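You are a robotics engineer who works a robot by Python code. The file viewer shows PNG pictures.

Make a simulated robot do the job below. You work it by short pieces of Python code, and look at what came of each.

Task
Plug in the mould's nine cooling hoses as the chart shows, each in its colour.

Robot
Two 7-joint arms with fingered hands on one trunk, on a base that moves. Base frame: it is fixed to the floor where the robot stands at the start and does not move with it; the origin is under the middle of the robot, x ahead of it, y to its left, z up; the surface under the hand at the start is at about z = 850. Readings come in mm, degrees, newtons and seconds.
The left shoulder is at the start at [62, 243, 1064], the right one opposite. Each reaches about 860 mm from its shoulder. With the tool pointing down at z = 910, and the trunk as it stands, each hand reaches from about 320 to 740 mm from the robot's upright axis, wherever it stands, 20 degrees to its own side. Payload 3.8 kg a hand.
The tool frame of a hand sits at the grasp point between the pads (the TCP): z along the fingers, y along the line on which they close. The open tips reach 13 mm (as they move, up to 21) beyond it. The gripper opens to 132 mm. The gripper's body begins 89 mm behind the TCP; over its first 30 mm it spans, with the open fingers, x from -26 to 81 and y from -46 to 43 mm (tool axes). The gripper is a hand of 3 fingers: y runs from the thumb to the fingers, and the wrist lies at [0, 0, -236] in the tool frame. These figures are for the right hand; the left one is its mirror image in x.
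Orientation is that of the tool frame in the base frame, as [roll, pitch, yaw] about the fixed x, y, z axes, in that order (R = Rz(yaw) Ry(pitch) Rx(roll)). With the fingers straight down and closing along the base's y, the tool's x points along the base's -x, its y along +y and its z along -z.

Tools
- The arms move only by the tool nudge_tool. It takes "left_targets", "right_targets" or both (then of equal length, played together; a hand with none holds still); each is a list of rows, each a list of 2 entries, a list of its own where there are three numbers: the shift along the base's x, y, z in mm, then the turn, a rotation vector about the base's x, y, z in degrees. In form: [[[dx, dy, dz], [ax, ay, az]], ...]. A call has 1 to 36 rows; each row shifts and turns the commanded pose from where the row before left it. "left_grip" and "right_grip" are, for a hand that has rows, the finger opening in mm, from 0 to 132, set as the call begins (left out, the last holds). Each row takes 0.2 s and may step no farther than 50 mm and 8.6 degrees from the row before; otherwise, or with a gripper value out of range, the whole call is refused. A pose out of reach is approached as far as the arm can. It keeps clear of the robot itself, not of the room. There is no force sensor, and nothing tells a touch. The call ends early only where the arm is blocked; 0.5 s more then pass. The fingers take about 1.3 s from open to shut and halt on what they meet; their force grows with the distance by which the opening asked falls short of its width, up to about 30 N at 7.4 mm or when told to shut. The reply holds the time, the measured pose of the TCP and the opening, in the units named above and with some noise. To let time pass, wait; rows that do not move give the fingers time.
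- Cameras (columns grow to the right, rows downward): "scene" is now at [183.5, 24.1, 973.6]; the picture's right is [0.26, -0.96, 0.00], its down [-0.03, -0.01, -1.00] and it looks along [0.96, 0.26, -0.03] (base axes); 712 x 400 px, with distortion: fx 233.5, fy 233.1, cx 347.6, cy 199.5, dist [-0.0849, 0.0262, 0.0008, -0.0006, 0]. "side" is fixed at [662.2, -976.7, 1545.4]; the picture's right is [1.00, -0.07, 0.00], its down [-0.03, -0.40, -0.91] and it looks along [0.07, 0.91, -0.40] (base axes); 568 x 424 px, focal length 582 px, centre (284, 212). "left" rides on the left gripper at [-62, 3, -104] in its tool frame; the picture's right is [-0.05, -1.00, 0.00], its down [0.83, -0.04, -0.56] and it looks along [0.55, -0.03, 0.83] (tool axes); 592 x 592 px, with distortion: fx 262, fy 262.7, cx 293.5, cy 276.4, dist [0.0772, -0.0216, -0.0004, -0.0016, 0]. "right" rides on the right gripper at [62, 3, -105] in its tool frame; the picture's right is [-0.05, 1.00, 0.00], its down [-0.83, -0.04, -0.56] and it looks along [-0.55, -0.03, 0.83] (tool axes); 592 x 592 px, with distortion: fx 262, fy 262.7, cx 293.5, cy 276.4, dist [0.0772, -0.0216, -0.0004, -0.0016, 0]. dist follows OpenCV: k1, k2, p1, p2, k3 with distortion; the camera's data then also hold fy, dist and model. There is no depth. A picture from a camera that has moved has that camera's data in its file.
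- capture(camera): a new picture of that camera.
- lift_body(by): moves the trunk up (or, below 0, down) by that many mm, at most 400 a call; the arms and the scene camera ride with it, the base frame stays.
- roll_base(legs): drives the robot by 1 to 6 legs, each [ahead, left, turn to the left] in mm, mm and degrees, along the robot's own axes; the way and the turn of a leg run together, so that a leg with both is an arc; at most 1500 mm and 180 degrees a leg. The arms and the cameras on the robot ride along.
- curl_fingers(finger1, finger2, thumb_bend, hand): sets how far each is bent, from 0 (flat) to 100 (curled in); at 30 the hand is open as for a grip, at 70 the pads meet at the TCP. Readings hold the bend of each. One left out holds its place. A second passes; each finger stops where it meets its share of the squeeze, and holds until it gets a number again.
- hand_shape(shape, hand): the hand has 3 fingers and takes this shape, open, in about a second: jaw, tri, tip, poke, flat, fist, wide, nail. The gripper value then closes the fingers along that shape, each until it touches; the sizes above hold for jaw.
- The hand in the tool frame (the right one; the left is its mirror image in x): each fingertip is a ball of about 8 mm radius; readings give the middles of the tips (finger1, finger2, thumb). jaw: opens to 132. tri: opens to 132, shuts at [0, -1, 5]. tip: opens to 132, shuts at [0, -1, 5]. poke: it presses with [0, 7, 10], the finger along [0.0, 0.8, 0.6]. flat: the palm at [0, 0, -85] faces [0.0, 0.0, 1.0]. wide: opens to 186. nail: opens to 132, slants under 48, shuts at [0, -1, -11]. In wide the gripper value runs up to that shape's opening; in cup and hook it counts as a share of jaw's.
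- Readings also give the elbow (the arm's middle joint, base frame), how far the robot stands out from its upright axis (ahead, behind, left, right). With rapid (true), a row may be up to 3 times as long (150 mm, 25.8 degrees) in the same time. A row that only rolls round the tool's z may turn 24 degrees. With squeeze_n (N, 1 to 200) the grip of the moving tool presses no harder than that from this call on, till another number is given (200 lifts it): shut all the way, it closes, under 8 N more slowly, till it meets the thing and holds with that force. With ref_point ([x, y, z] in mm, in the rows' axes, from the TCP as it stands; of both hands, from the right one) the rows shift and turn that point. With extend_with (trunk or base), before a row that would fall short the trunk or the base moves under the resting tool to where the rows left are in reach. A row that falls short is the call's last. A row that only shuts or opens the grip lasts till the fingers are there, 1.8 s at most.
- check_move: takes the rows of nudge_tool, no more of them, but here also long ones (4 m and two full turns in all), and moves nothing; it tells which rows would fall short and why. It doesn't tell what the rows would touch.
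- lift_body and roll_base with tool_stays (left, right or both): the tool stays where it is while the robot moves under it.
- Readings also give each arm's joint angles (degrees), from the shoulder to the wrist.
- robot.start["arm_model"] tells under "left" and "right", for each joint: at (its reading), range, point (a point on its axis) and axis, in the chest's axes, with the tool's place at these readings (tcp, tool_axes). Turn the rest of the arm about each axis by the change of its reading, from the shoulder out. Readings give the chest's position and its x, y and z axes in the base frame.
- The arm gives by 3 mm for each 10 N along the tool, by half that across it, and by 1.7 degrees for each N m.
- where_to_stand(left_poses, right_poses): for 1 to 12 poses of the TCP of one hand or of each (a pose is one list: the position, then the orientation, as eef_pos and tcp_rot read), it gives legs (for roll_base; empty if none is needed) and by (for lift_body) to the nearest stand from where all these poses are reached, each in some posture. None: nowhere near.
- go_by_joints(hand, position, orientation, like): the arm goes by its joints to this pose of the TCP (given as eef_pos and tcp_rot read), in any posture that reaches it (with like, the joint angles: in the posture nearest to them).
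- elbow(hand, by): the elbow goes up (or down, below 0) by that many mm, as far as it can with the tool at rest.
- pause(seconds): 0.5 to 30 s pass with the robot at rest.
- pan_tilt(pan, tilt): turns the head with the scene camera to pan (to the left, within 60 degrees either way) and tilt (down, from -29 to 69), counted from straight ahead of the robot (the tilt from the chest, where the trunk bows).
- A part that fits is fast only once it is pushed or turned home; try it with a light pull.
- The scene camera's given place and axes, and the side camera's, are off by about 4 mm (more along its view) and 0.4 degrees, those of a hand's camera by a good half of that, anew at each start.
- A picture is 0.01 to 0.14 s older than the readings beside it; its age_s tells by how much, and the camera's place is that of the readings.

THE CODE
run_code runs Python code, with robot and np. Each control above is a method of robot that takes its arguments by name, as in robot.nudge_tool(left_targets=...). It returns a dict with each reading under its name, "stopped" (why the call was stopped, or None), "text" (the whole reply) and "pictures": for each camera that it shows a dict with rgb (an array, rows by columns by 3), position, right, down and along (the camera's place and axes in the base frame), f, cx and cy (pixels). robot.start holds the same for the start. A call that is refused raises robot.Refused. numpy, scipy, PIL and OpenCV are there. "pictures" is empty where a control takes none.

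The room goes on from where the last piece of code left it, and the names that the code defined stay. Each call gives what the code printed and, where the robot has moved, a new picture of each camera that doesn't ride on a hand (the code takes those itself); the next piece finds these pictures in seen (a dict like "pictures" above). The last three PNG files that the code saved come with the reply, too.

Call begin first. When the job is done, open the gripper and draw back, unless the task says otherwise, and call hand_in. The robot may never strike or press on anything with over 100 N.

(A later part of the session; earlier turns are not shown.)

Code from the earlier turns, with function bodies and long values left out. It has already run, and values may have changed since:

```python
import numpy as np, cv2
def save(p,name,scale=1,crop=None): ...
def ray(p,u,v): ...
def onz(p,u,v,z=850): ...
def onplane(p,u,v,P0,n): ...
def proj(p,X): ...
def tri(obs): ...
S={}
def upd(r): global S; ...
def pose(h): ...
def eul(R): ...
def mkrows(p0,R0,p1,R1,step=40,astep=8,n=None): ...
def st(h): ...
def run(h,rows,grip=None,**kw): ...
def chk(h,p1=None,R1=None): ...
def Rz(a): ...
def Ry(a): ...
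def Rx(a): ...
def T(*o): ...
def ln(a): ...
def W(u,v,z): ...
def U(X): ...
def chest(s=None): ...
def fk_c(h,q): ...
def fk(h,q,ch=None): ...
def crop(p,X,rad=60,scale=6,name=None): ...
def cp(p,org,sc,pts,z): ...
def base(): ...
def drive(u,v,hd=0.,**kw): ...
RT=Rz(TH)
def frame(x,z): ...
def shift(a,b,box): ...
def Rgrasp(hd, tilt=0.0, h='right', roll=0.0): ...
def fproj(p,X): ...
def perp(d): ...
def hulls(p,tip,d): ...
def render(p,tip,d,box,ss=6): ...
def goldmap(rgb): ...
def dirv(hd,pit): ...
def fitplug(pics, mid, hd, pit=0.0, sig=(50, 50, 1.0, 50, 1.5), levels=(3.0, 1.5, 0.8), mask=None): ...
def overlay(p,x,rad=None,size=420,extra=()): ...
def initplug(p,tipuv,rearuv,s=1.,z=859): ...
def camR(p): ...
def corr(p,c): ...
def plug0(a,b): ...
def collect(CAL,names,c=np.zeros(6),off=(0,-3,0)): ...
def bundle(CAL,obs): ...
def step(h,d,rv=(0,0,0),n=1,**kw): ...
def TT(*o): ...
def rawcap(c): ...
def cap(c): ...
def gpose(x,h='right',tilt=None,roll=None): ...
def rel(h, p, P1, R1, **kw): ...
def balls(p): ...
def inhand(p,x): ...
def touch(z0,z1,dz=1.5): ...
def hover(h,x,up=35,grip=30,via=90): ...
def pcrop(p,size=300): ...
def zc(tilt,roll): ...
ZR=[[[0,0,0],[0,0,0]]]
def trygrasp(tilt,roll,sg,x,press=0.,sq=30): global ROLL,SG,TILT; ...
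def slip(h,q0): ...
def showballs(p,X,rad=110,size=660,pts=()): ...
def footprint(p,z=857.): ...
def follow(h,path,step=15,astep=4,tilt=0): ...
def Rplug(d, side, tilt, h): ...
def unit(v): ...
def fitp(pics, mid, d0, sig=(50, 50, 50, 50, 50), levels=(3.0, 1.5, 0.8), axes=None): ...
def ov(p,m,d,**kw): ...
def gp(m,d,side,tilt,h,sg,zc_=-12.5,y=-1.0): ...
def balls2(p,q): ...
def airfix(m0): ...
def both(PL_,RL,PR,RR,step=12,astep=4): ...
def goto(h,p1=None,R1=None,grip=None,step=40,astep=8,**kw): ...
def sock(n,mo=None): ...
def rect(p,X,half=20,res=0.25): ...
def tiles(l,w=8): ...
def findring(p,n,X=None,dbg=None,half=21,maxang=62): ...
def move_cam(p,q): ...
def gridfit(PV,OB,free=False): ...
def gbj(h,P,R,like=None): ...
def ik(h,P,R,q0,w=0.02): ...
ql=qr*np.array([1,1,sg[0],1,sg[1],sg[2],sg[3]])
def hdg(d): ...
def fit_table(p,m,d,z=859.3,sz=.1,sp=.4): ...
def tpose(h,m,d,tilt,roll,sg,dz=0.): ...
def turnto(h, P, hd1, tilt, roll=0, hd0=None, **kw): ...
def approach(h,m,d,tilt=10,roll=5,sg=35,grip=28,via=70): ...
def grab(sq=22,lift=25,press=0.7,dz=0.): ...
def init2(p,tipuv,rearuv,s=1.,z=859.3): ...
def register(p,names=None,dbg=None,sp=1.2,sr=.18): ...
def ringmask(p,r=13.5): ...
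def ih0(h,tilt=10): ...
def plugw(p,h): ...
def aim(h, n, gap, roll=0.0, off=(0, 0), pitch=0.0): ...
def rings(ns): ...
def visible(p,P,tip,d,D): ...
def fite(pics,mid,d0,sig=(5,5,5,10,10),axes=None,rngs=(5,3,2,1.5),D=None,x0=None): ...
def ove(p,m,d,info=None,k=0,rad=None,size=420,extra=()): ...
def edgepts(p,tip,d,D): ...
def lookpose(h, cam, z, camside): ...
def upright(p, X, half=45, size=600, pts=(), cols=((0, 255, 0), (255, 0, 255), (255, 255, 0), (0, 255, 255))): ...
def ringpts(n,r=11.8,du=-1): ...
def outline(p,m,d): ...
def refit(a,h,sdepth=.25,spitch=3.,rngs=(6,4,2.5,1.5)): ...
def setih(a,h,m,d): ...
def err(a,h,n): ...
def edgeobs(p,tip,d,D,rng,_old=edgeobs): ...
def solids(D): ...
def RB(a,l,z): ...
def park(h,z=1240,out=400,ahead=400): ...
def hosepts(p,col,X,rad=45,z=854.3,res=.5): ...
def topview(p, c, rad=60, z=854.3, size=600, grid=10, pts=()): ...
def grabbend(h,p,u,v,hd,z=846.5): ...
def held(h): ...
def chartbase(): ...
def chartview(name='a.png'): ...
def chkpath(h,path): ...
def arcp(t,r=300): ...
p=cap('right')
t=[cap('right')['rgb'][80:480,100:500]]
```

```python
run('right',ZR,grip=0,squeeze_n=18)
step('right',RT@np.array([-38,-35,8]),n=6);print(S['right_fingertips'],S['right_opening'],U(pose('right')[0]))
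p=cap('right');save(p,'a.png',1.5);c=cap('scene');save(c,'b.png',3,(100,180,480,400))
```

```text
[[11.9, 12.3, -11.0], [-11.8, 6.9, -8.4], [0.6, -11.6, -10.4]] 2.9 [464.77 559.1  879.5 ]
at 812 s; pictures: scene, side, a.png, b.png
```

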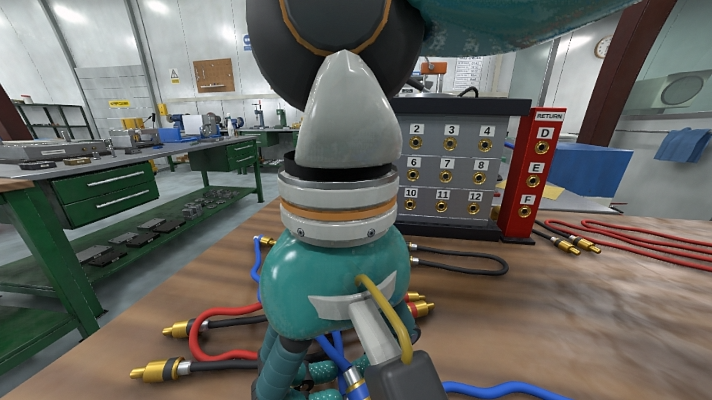

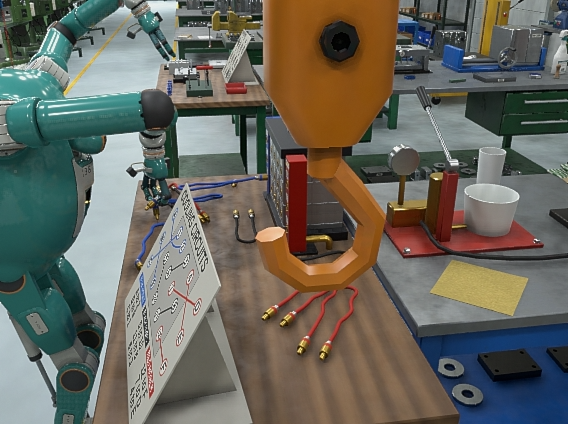

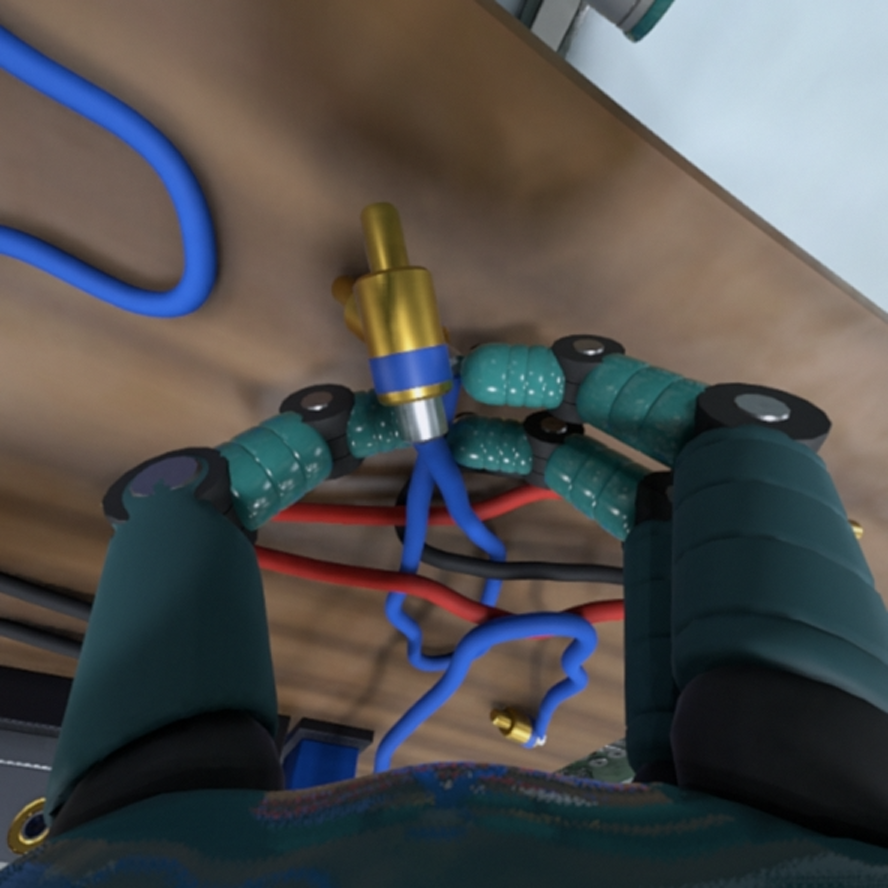

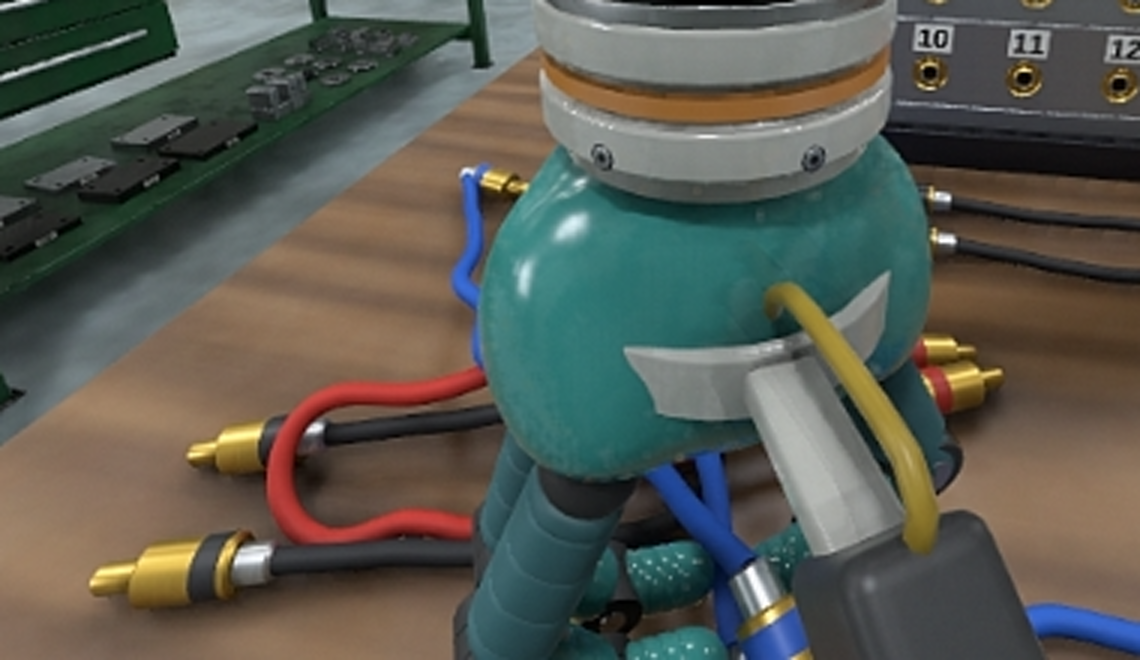

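```python
print(U(pose('left')[0]));
Pp=W(500,735,1040);Rp=Rgrasp(-80,0,'left')
q,e,el=ik('left',Pp,Rp,ql);print(q,e,U(el));print(chk('left',Pp,Rp)['text'])
goto('left',W(500,760,1100),Rp,step=35);goto('left',W(500,735,990),Rp,step=25);st('left')
p=cap('left');save(topview(p,(530,650),rad=180,z=861,size=900,grid=20,pts=footprint(p,861)),'a.png');save(p,'b.png',1.5)
```

```text
[ 518.78  953.6  1241.9 ]
[ 107.29   78.38  -87.25  125.58  107.85  -81.03 -102.91] 0.023743624566996885 [ 358.91  996.07 1313.79]
every row is in reach
left fingertips at the last pose, as now bent (base frame): [[399.0, 776.0, 1043.0], [404.0, 752.0, 1043.0], [476.0, 783.0, 1044.0]]
left t 816.0 [436.9 773.9 990.5] [-179.8    0.   -75.3] open 58.4 J [ 114.7   75.7 -105.9  126.9  103.8  -68.3 -102.9] elb [ 281.7 1009.7 1328.1]
at 816 s; pictures: scene, side, a.png, b.png
```

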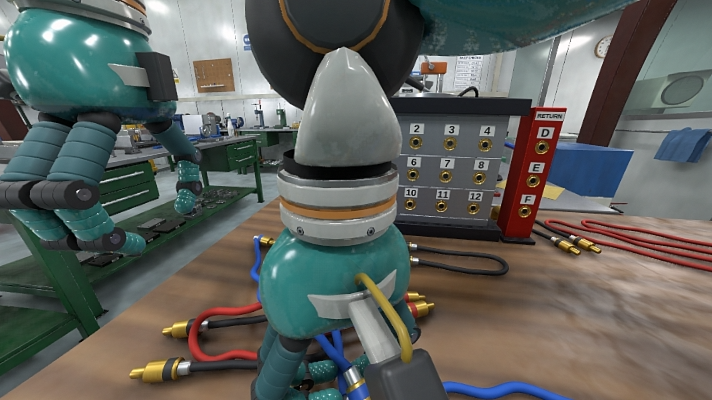

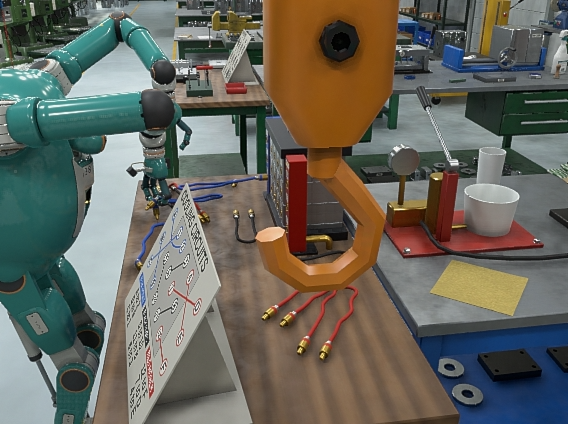

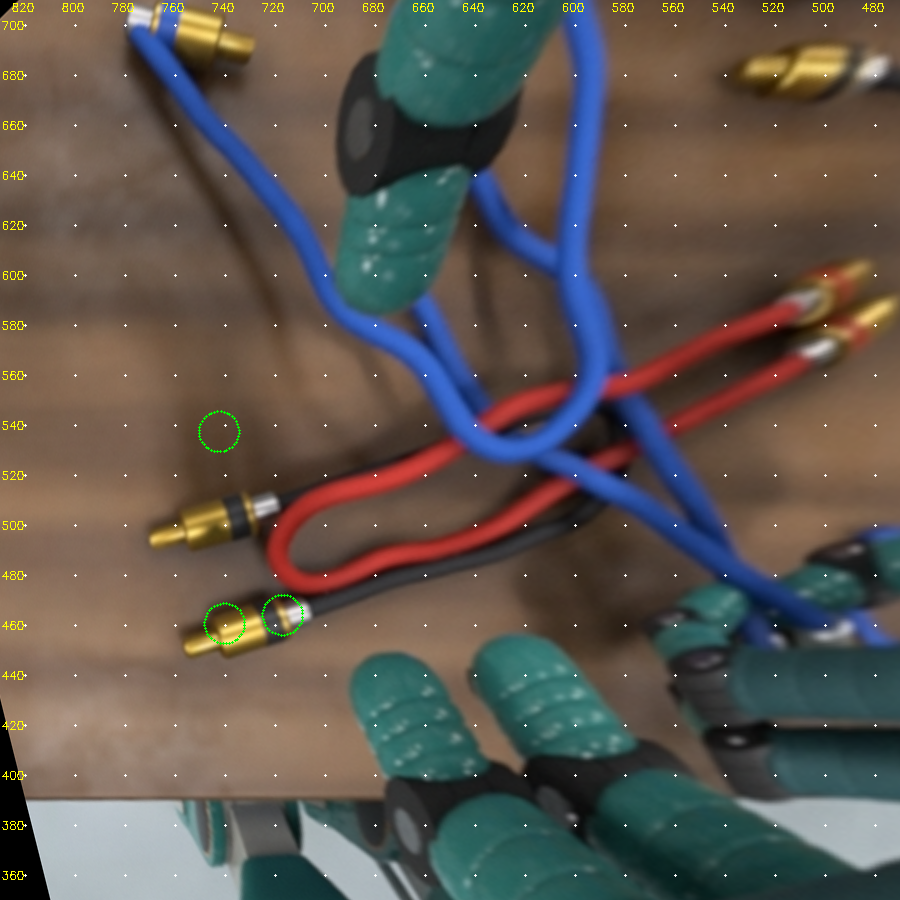

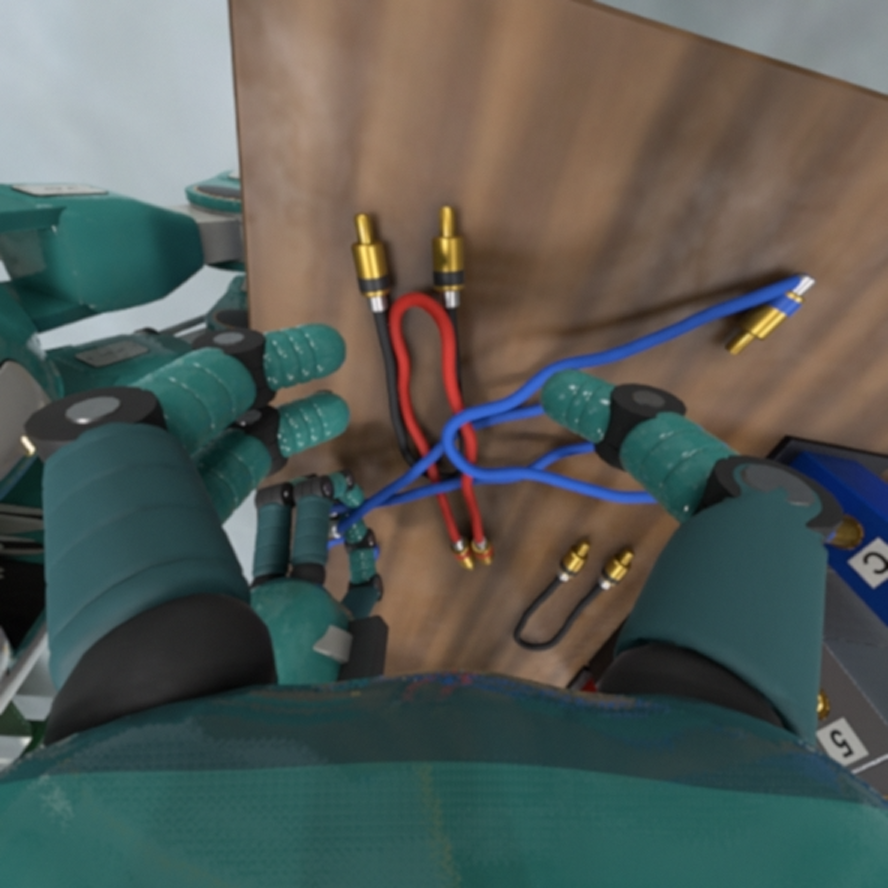

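```python
upd(robot.hand_shape(shape='jaw',hand='left'));run('left',ZR,grip=26)
p=cap('left');Rl=Rgrasp(-75,18,'left')
rel('left',p,W(482,684,905),Rl,step=20)
p=cap('left');t=[topview(p,(490,670),rad=70,z=866,size=560,grid=20,pts=footprint(p,866))]
print(p['tips'],U(p['tp']))
save(t[0],'a.png');save(p,'b.png',1.5)
```

```text
[[-12.2  20.9   4.8]
 [ 12.6  21.3   5.9]
 [  0.2 -21.7   3.6]] [481.93 684.3  904.56]
at 821 s; pictures: scene, side, a.png, b.png
```

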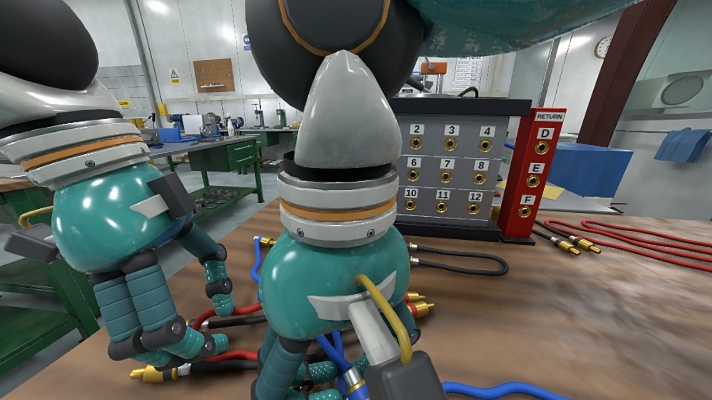

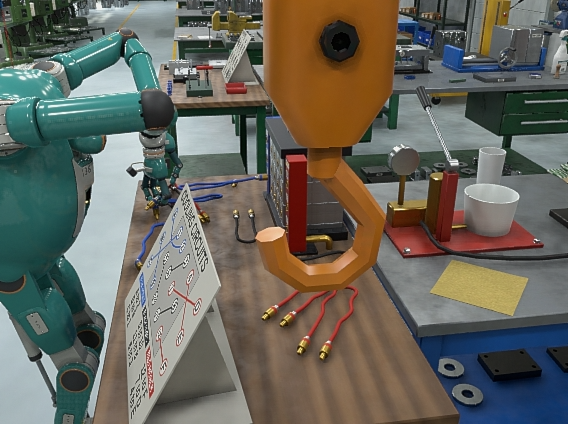

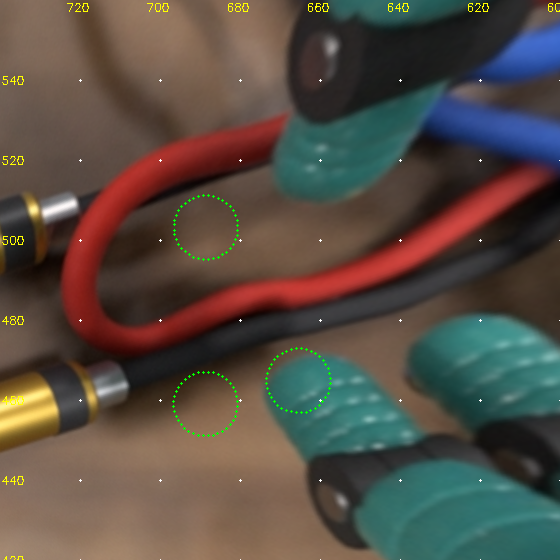

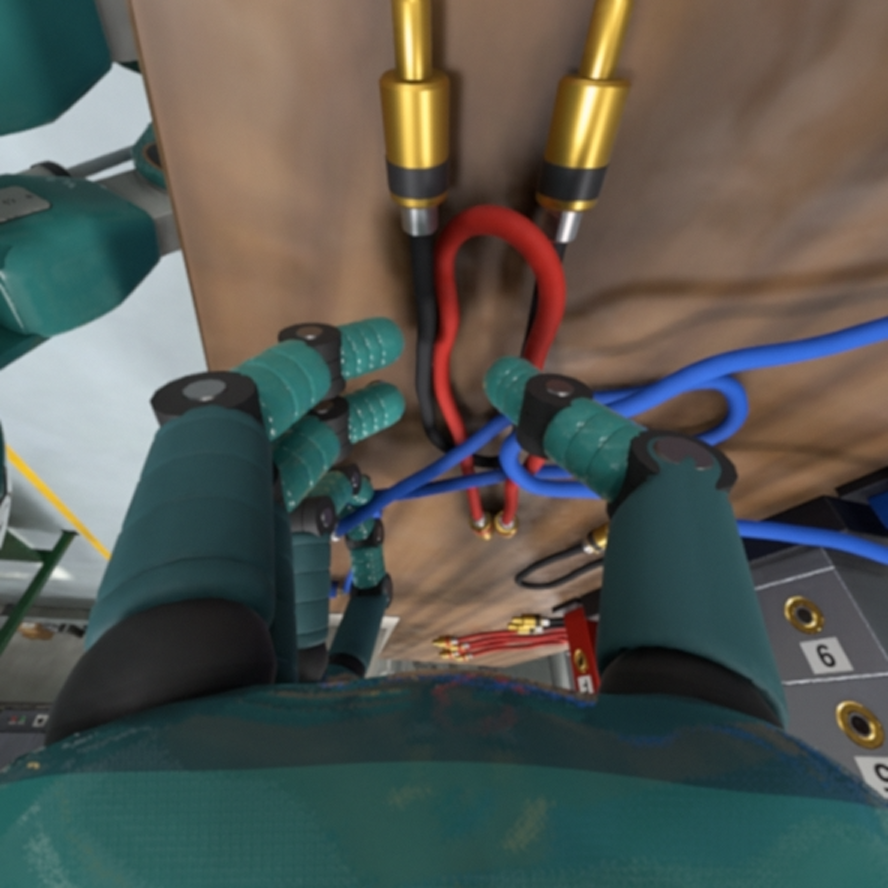

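```python
rel('left',p,W(481,682,868.5),Rl,step=10)
run('left',ZR,grip=0,squeeze_n=8);upd(robot.pause(seconds=1));print(S['left_fingertips'])
t=[cap('left')['rgb'][130:430,150:450]]
step('right',RT@np.array([-45,-40,6]),n=8);print(S['right_fingertips'],U(pose('right')[0]))
t.append(cap('left')['rgb'][130:430,150:450]);p=cap('right');save(np.hstack(t),'a.png',2);save(p,'b.png',1.5)
```

```text
[[-12.1, 15.3, 6.0], [12.3, 8.0, 6.1], [0.1, -11.3, 5.6]]
[[11.6, 11.9, -12.1], [-11.8, 6.9, -8.4], [-0.9, -10.4, -11.2]] [419.25 519.19 884.7 ]
at 827 s; pictures: scene, side, a.png, b.png
```

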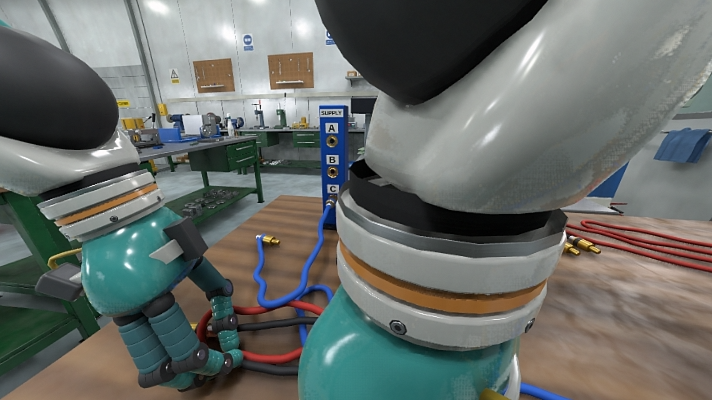

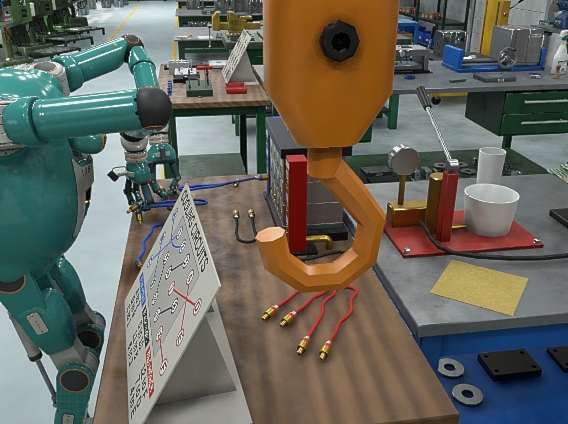

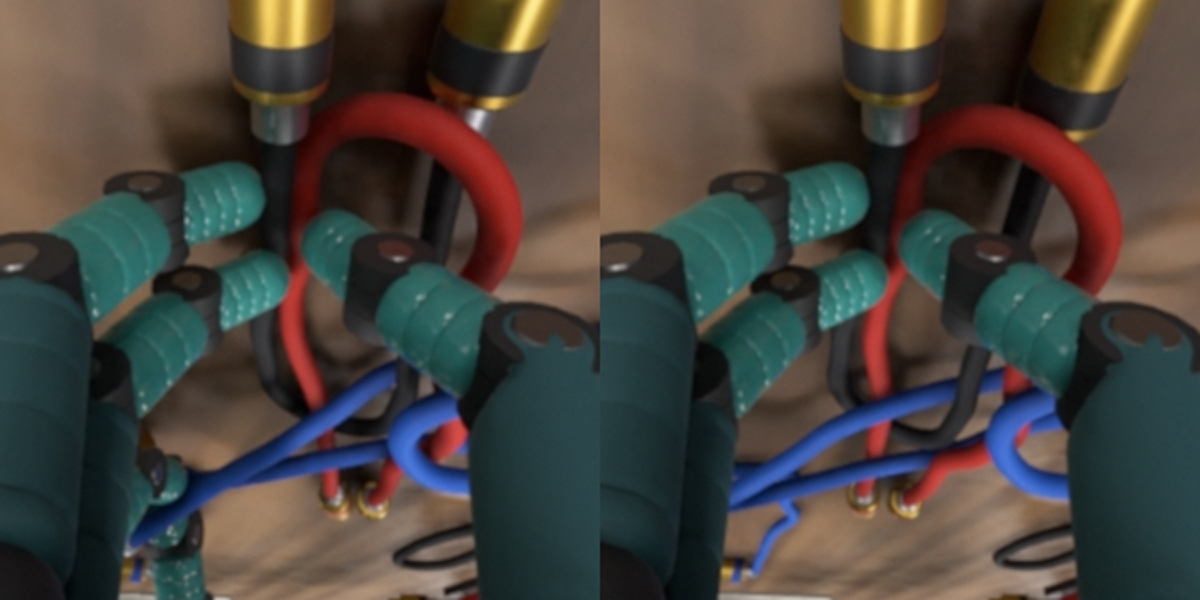

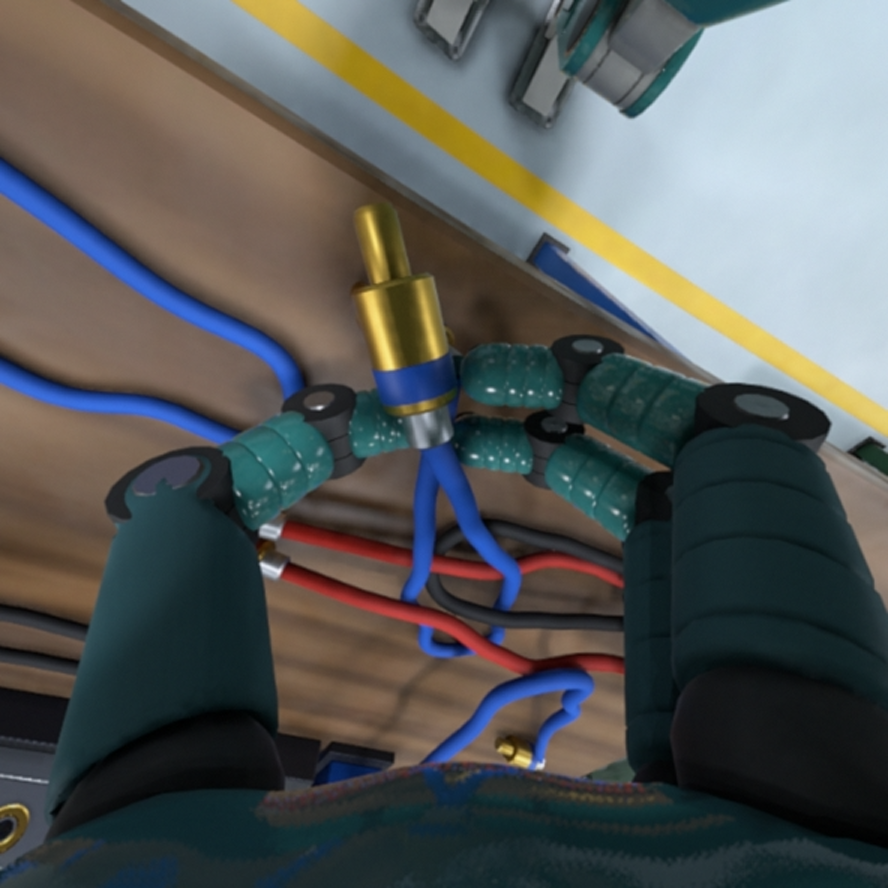

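```python
goto('right',W(418,470,925),Rgrasp(45,0,'right'),step=8,astep=2);print(S['right_fingertips'])
t=[cap('right')['rgb'][200:520,130:450]]
goto('right',W(418,415,940),Rgrasp(55,0,'right'),step=8,astep=2);print(S['right_fingertips'])
t.append(cap('right')['rgb'][200:520,130:450]);save(np.hstack(t),'a.png',2);save(cap('left'),'b.png',1.5);st('right')
```

```text
[[11.4, 12.0, -11.0], [-11.4, 7.8, -7.9], [0.2, -11.4, -10.6]]
[[11.4, 12.0, -11.0], [-11.4, 7.8, -7.9], [0.2, -11.4, -10.6]]
right t 831.6 [382.6 447.6 940.6] [ 179.7    0.2 -120.4] open 1.7 J [104.6  55.3 -95.2 137.4  90.8 -68.2 -43.3] elb [ 432.3  170.8 1285.2]
at 832 s; pictures: scene, side, a.png, b.png
```

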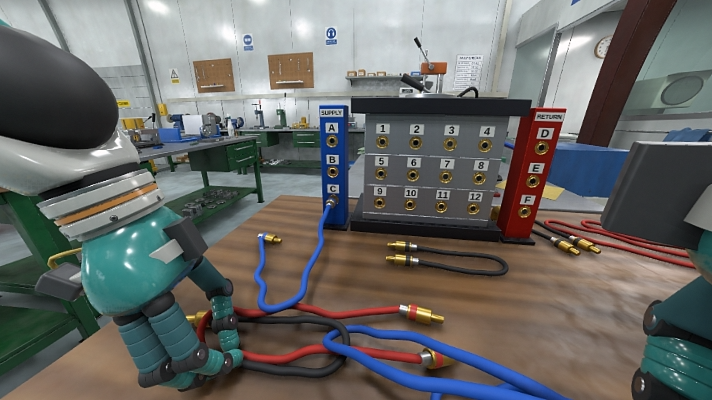

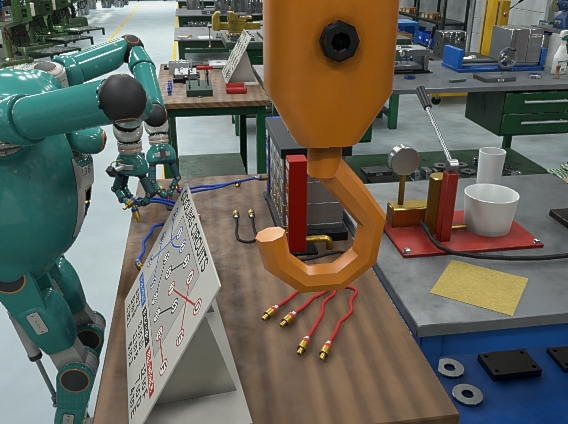

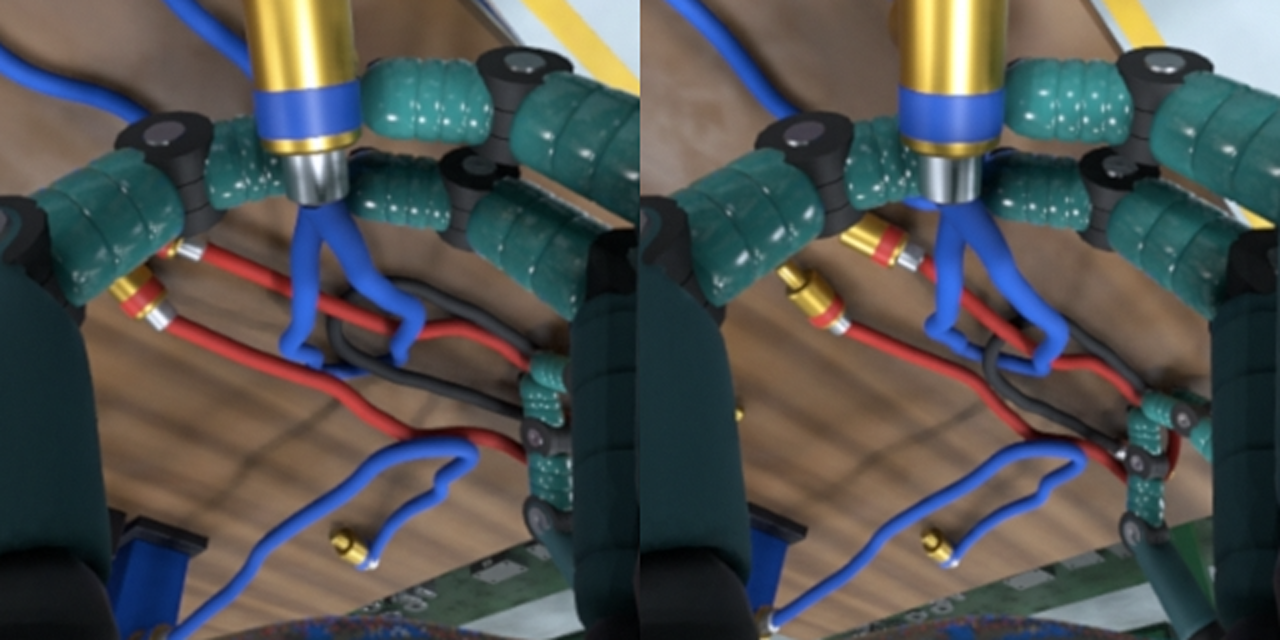

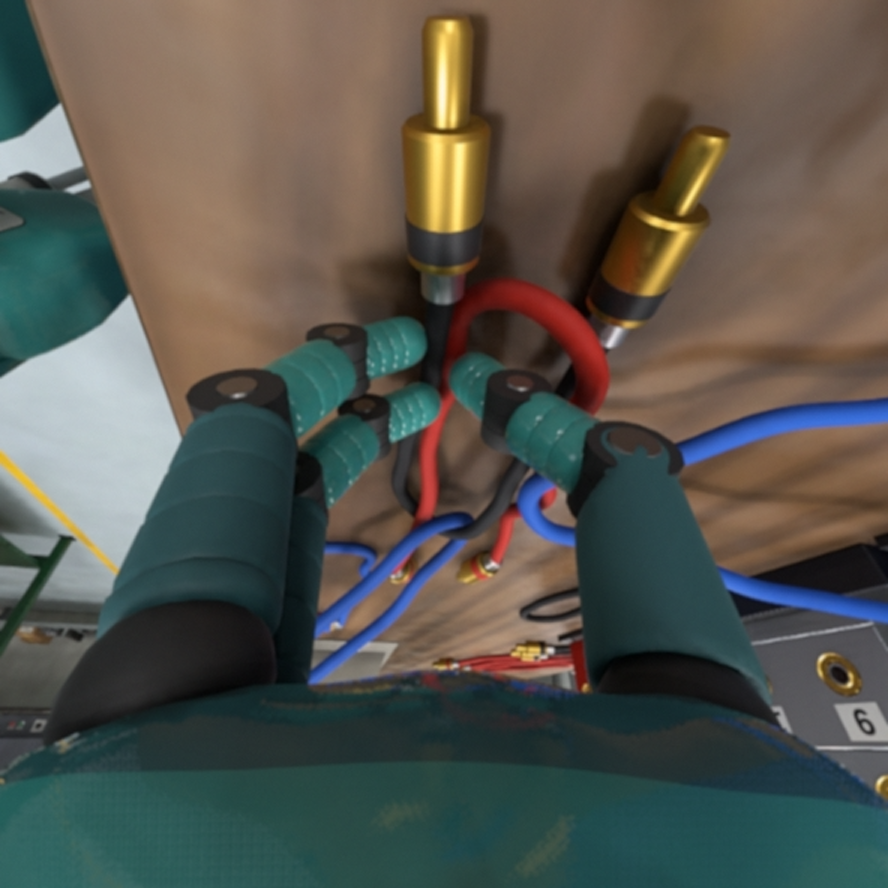

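```python
goto('right',W(425,360,950),Rgrasp(62,0,'right'),step=8,astep=2);print(S['right_fingertips'])
save(cap('right'),'a.png',1.5);c=cap('scene');save(c,'b.png',2,(100,180,712,400))
```

```text
[[12.2, 11.3, -12.7], [-11.3, 8.7, -8.2], [0.2, -11.4, -10.6]]
at 834 s; pictures: scene, side, a.png, b.png
```

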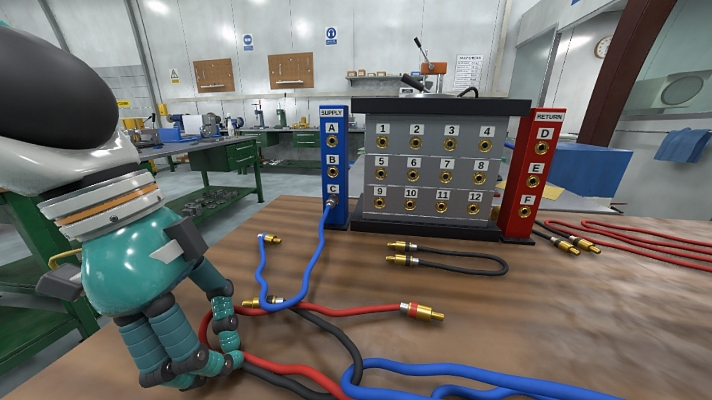

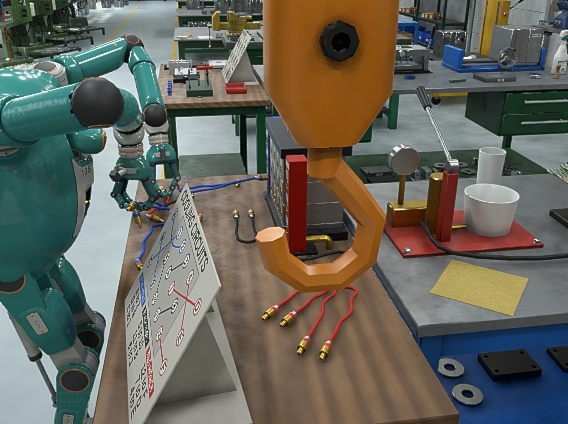

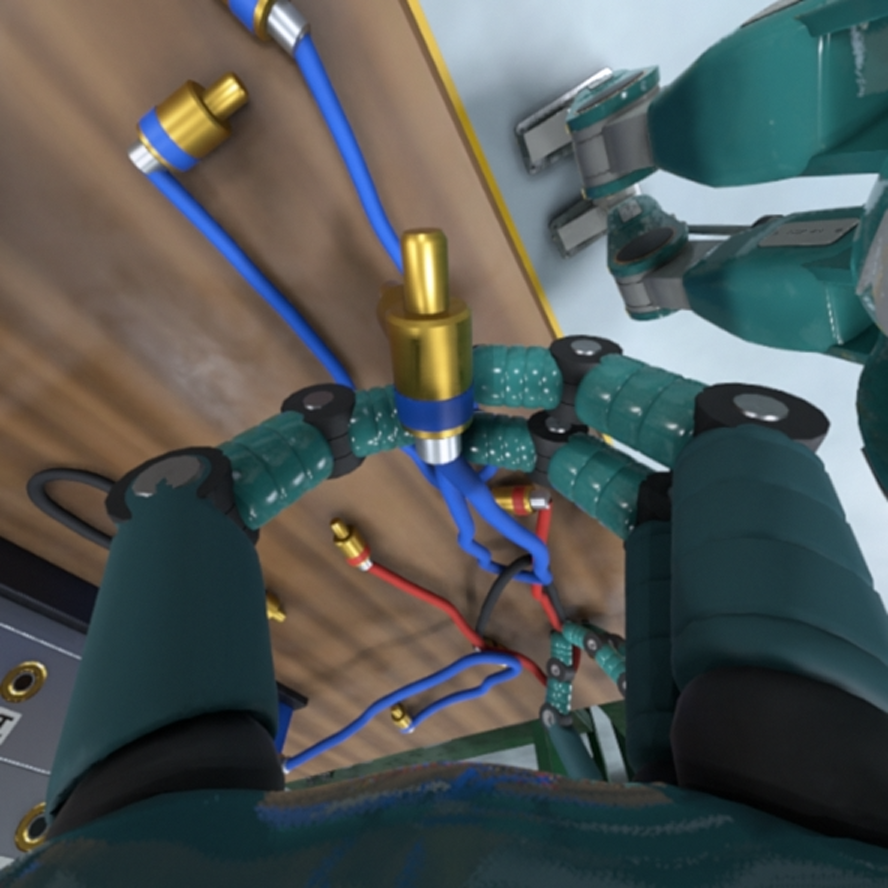

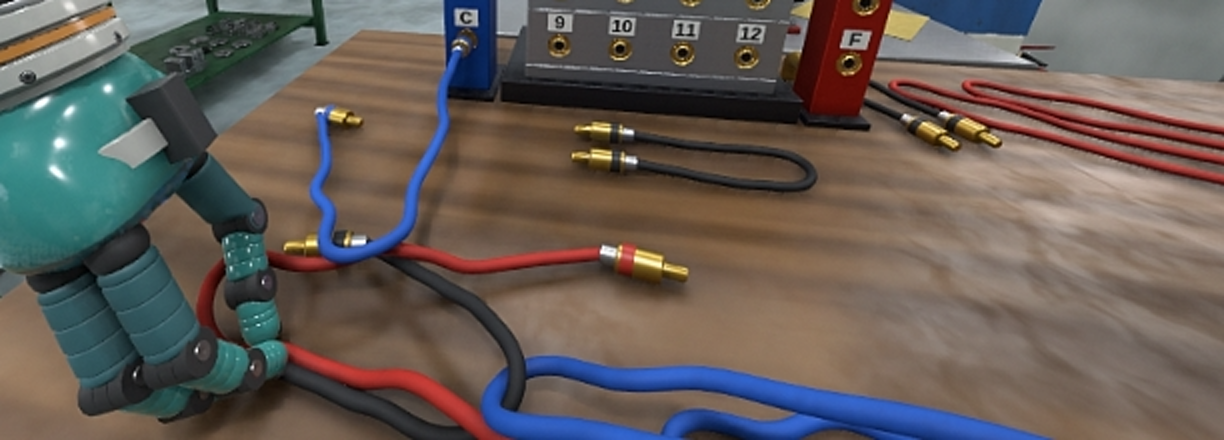

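```python
goto('right',W(500,300,960),Rgrasp(80,0,'right'),step=8,astep=2);print(S['right_fingertips'],S['left_fingertips'])
c=cap('scene');t=[c['rgb'][200:400,150:712]]
goto('right',W(560,250,960),Rgrasp(95,0,'right'),step=8,astep=2);print(S['right_fingertips'],S['left_fingertips']);st('right')
c=cap('scene');t.append(c['rgb'][200:400,150:712]);save(np.vstack(t),'b.png',2);save(cap('right'),'a.png',1.5)
```

```text
[[12.2, 11.3, -12.7], [-12.0, 10.5, -7.4], [0.5, -11.8, -9.1]] [[-12.2, 12.7, 5.3], [12.1, 8.7, 6.6], [0.0, -7.2, 3.4]]
[[12.2, 11.3, -12.7], [-11.8, 9.6, -7.7], [0.5, -11.8, -9.1]] [[-12.2, 12.7, 5.3], [11.8, 8.9, 6.0], [0.0, -7.2, 3.4]]
right t 839.5 [537.1 295.9 962.4] [-180.     0.   -80.5] open 0.9 J [  99.4   77.2  -96.3  113.   100.3  -72.2 -131.9] elb [ 358.4   70.5 1283.4]
at 839 s; pictures: scene, side, b.png, a.png
```

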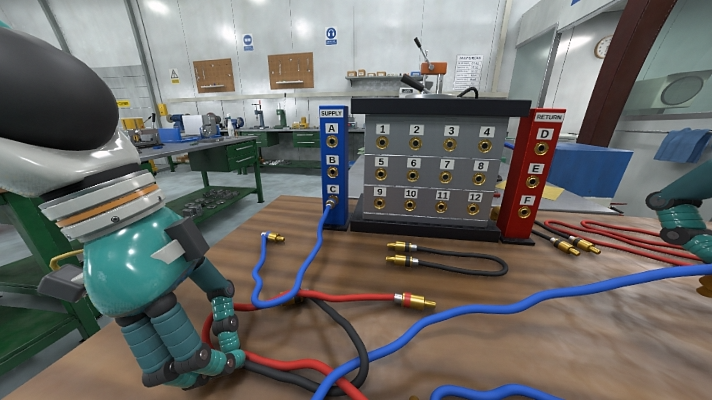

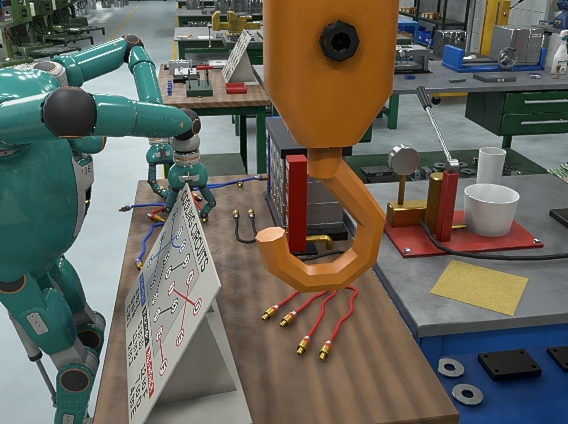

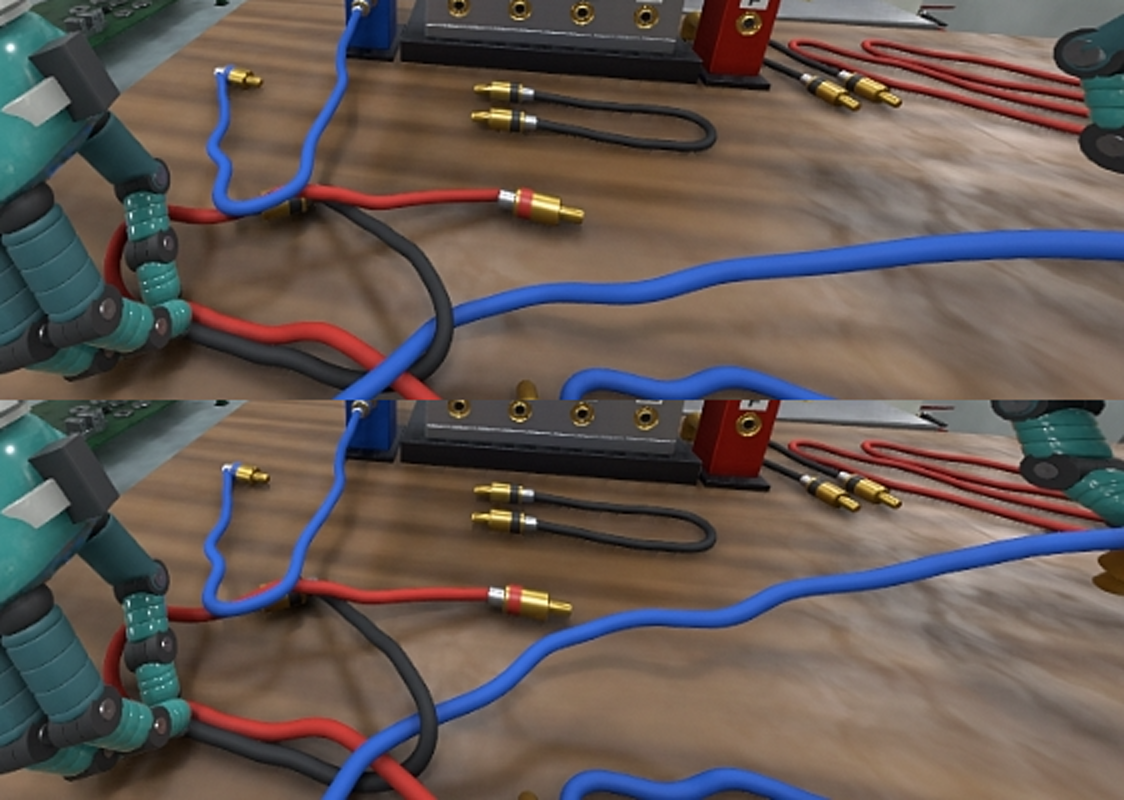

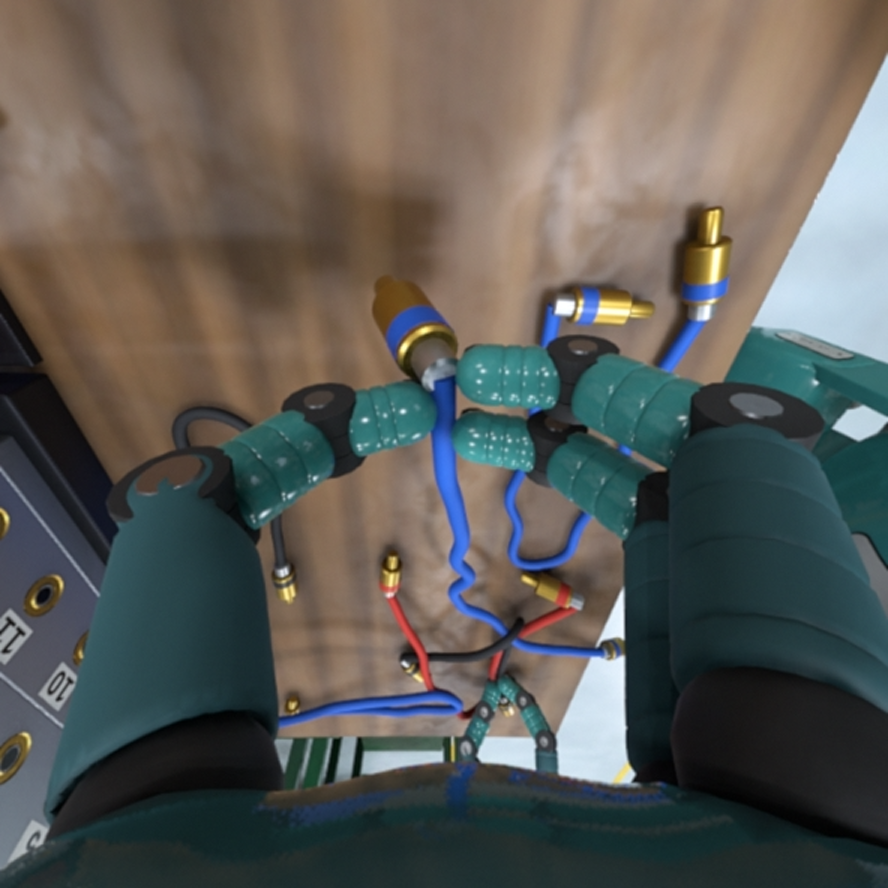

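```python
goto('right',W(630,170,985),Rgrasp(105,0,'right'),step=8,astep=2);print(S['right_fingertips'])
c=cap('scene');t=[c['rgb'][200:400,150:712]]
goto('right',W(690,100,1000),Rgrasp(110,0,'right'),step=8,astep=2);print(S['right_fingertips'],S['left_fingertips']);st('right')
c=cap('scene');t.append(c['rgb'][200:400,150:712]);save(np.vstack(t),'b.png',2);save(cap('right'),'a.png',1.5)
```

```text
[[12.2, 11.3, -12.7], [-11.7, 7.9, -8.4], [0.5, -11.8, -9.1]]
!! SHORT right 47.3 2.6 [76.9, 71.4, -61.1, 79.5, 91.7, -93.6, -172.5]
[[12.2, 11.3, -12.7], [-11.7, 7.9, -8.4], [0.5, -11.8, -9.1]] [[-11.7, 12.5, 5.0], [12.2, 7.5, 6.2], [0.0, -7.3, 4.8]]
right t 844.5 [645.4 187.8 991.5] [179.7  -0.4 -67.8] open 0.8 J [  76.9   71.4  -61.1   79.5   91.7  -93.6 -172.5] elb [ 373.4   68.  1209.7]
at 845 s; pictures: scene, side, b.png, a.png
```

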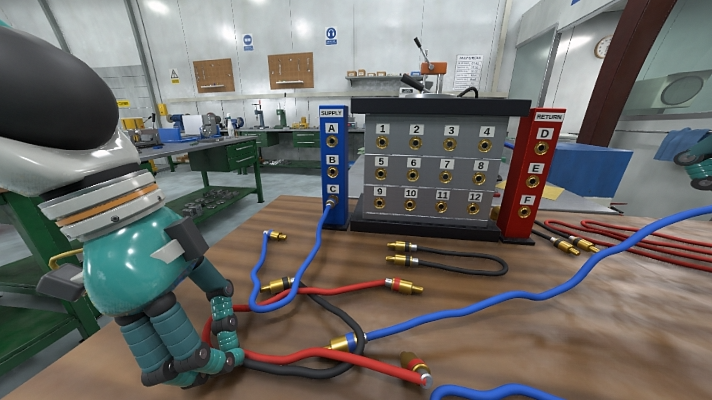

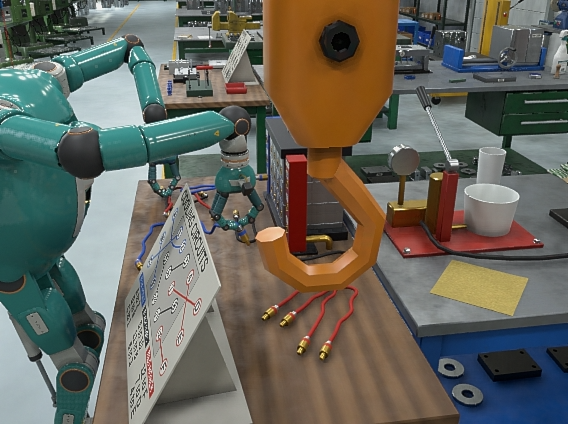

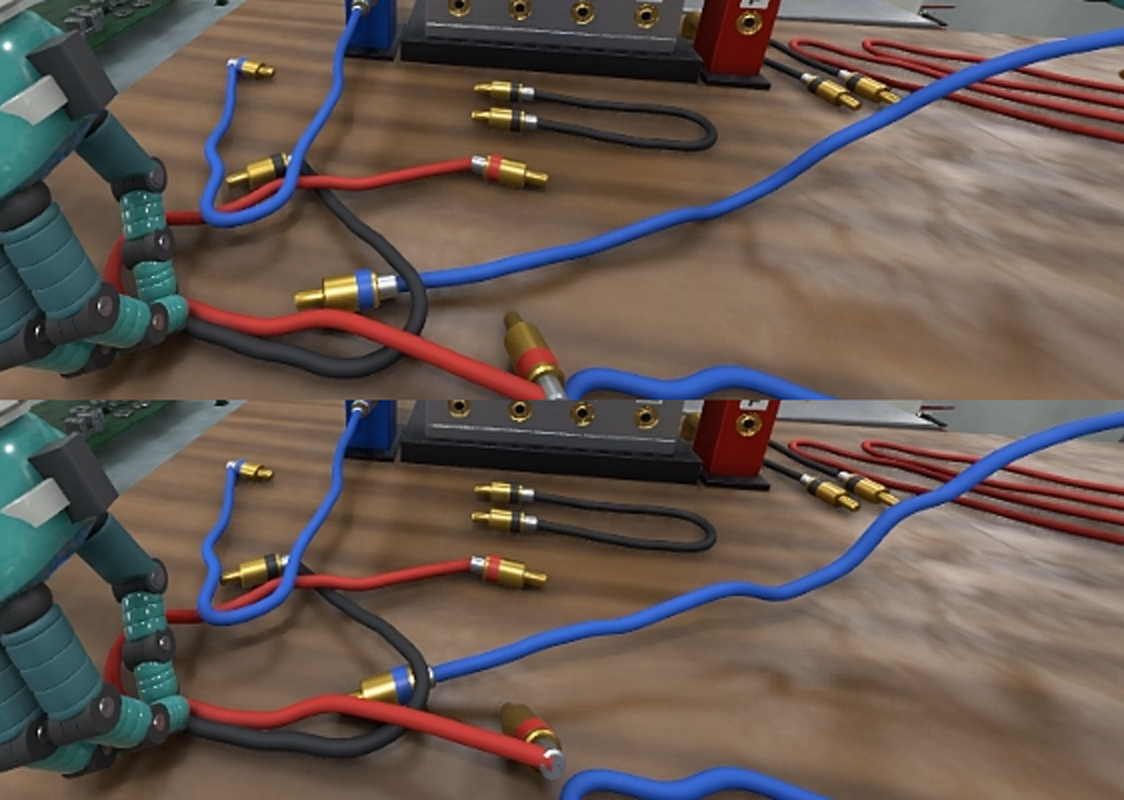

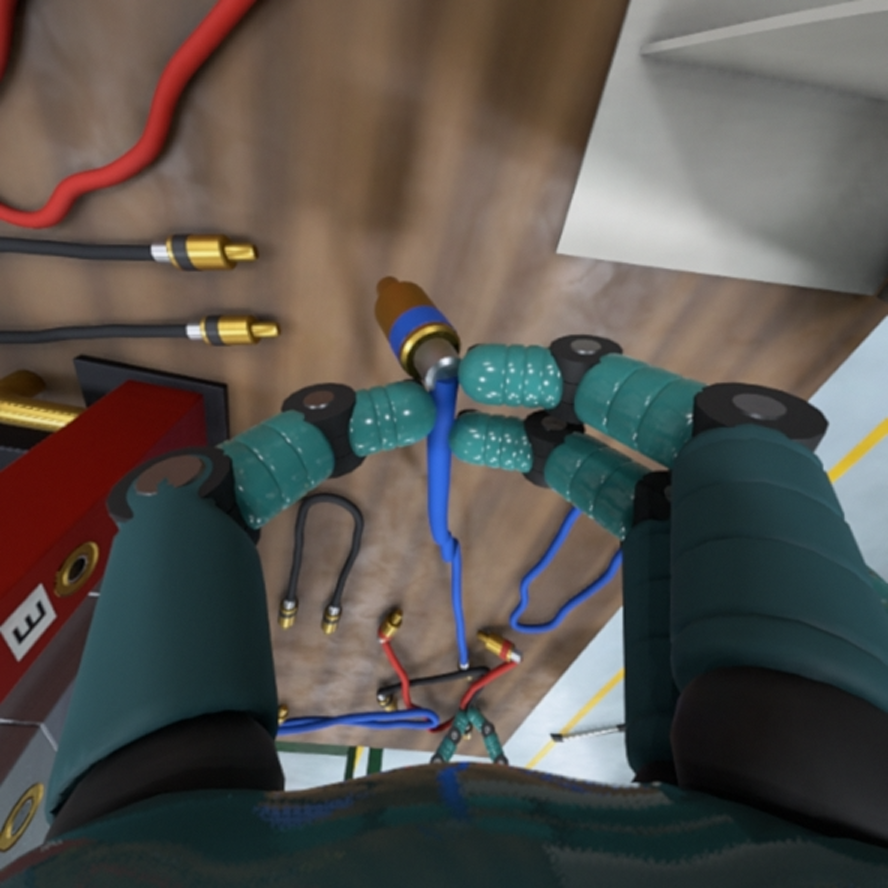

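```python
goto('right',W(660,138,1000),Rgrasp(80,0,'right'),step=8,astep=4);st('right')
upd(robot.elbow(hand='right',by=80));st('right')
print(chk('right',W(685,75,1010),Rgrasp(78,0,'right'))['text'])
goto('right',W(685,75,1010),Rgrasp(78,0,'right'),step=8,astep=3);st('right');print(S['right_fingertips'])
c=cap('scene');save(c['rgb'][200:400,150:712],'b.png',2);save(cap('right'),'a.png',1.5)
```

```text
right t 846.6 [ 648.4  192.3 1000.6] [-180.     0.2  -95.4] open 0.9 J [  77.3   71.2  -60.    79.4   92.   -94.5 -144.7] elb [ 377.9   67.4 1209.1]
right t 848.0 [ 648.6  192.7 1000.7] [-179.7    0.2  -95.3] open 0.9 J [ 103.2   73.5 -102.8   79.4  111.2  -76.9 -148.4] elb [ 372.6   84.4 1293.6]
every row is in reach
right fingertips at the last pose, as now bent (base frame): [[665.0, 120.0, 1022.0], [670.0, 143.0, 1017.0], [689.0, 129.0, 1019.0]]
right t 850.2 [ 676.5  130.2 1009.8] [179.9   0.3 -97.5] open 1.3 J [ 101.4   71.5 -103.    63.   114.   -80.7 -160.3] elb [ 381.1   89.1 1281.2]
[[11.6, 12.8, -10.5], [-11.8, 7.1, -7.1], [0.5, -11.8, -9.1]]
at 850 s; pictures: scene, side, b.png, a.png
```

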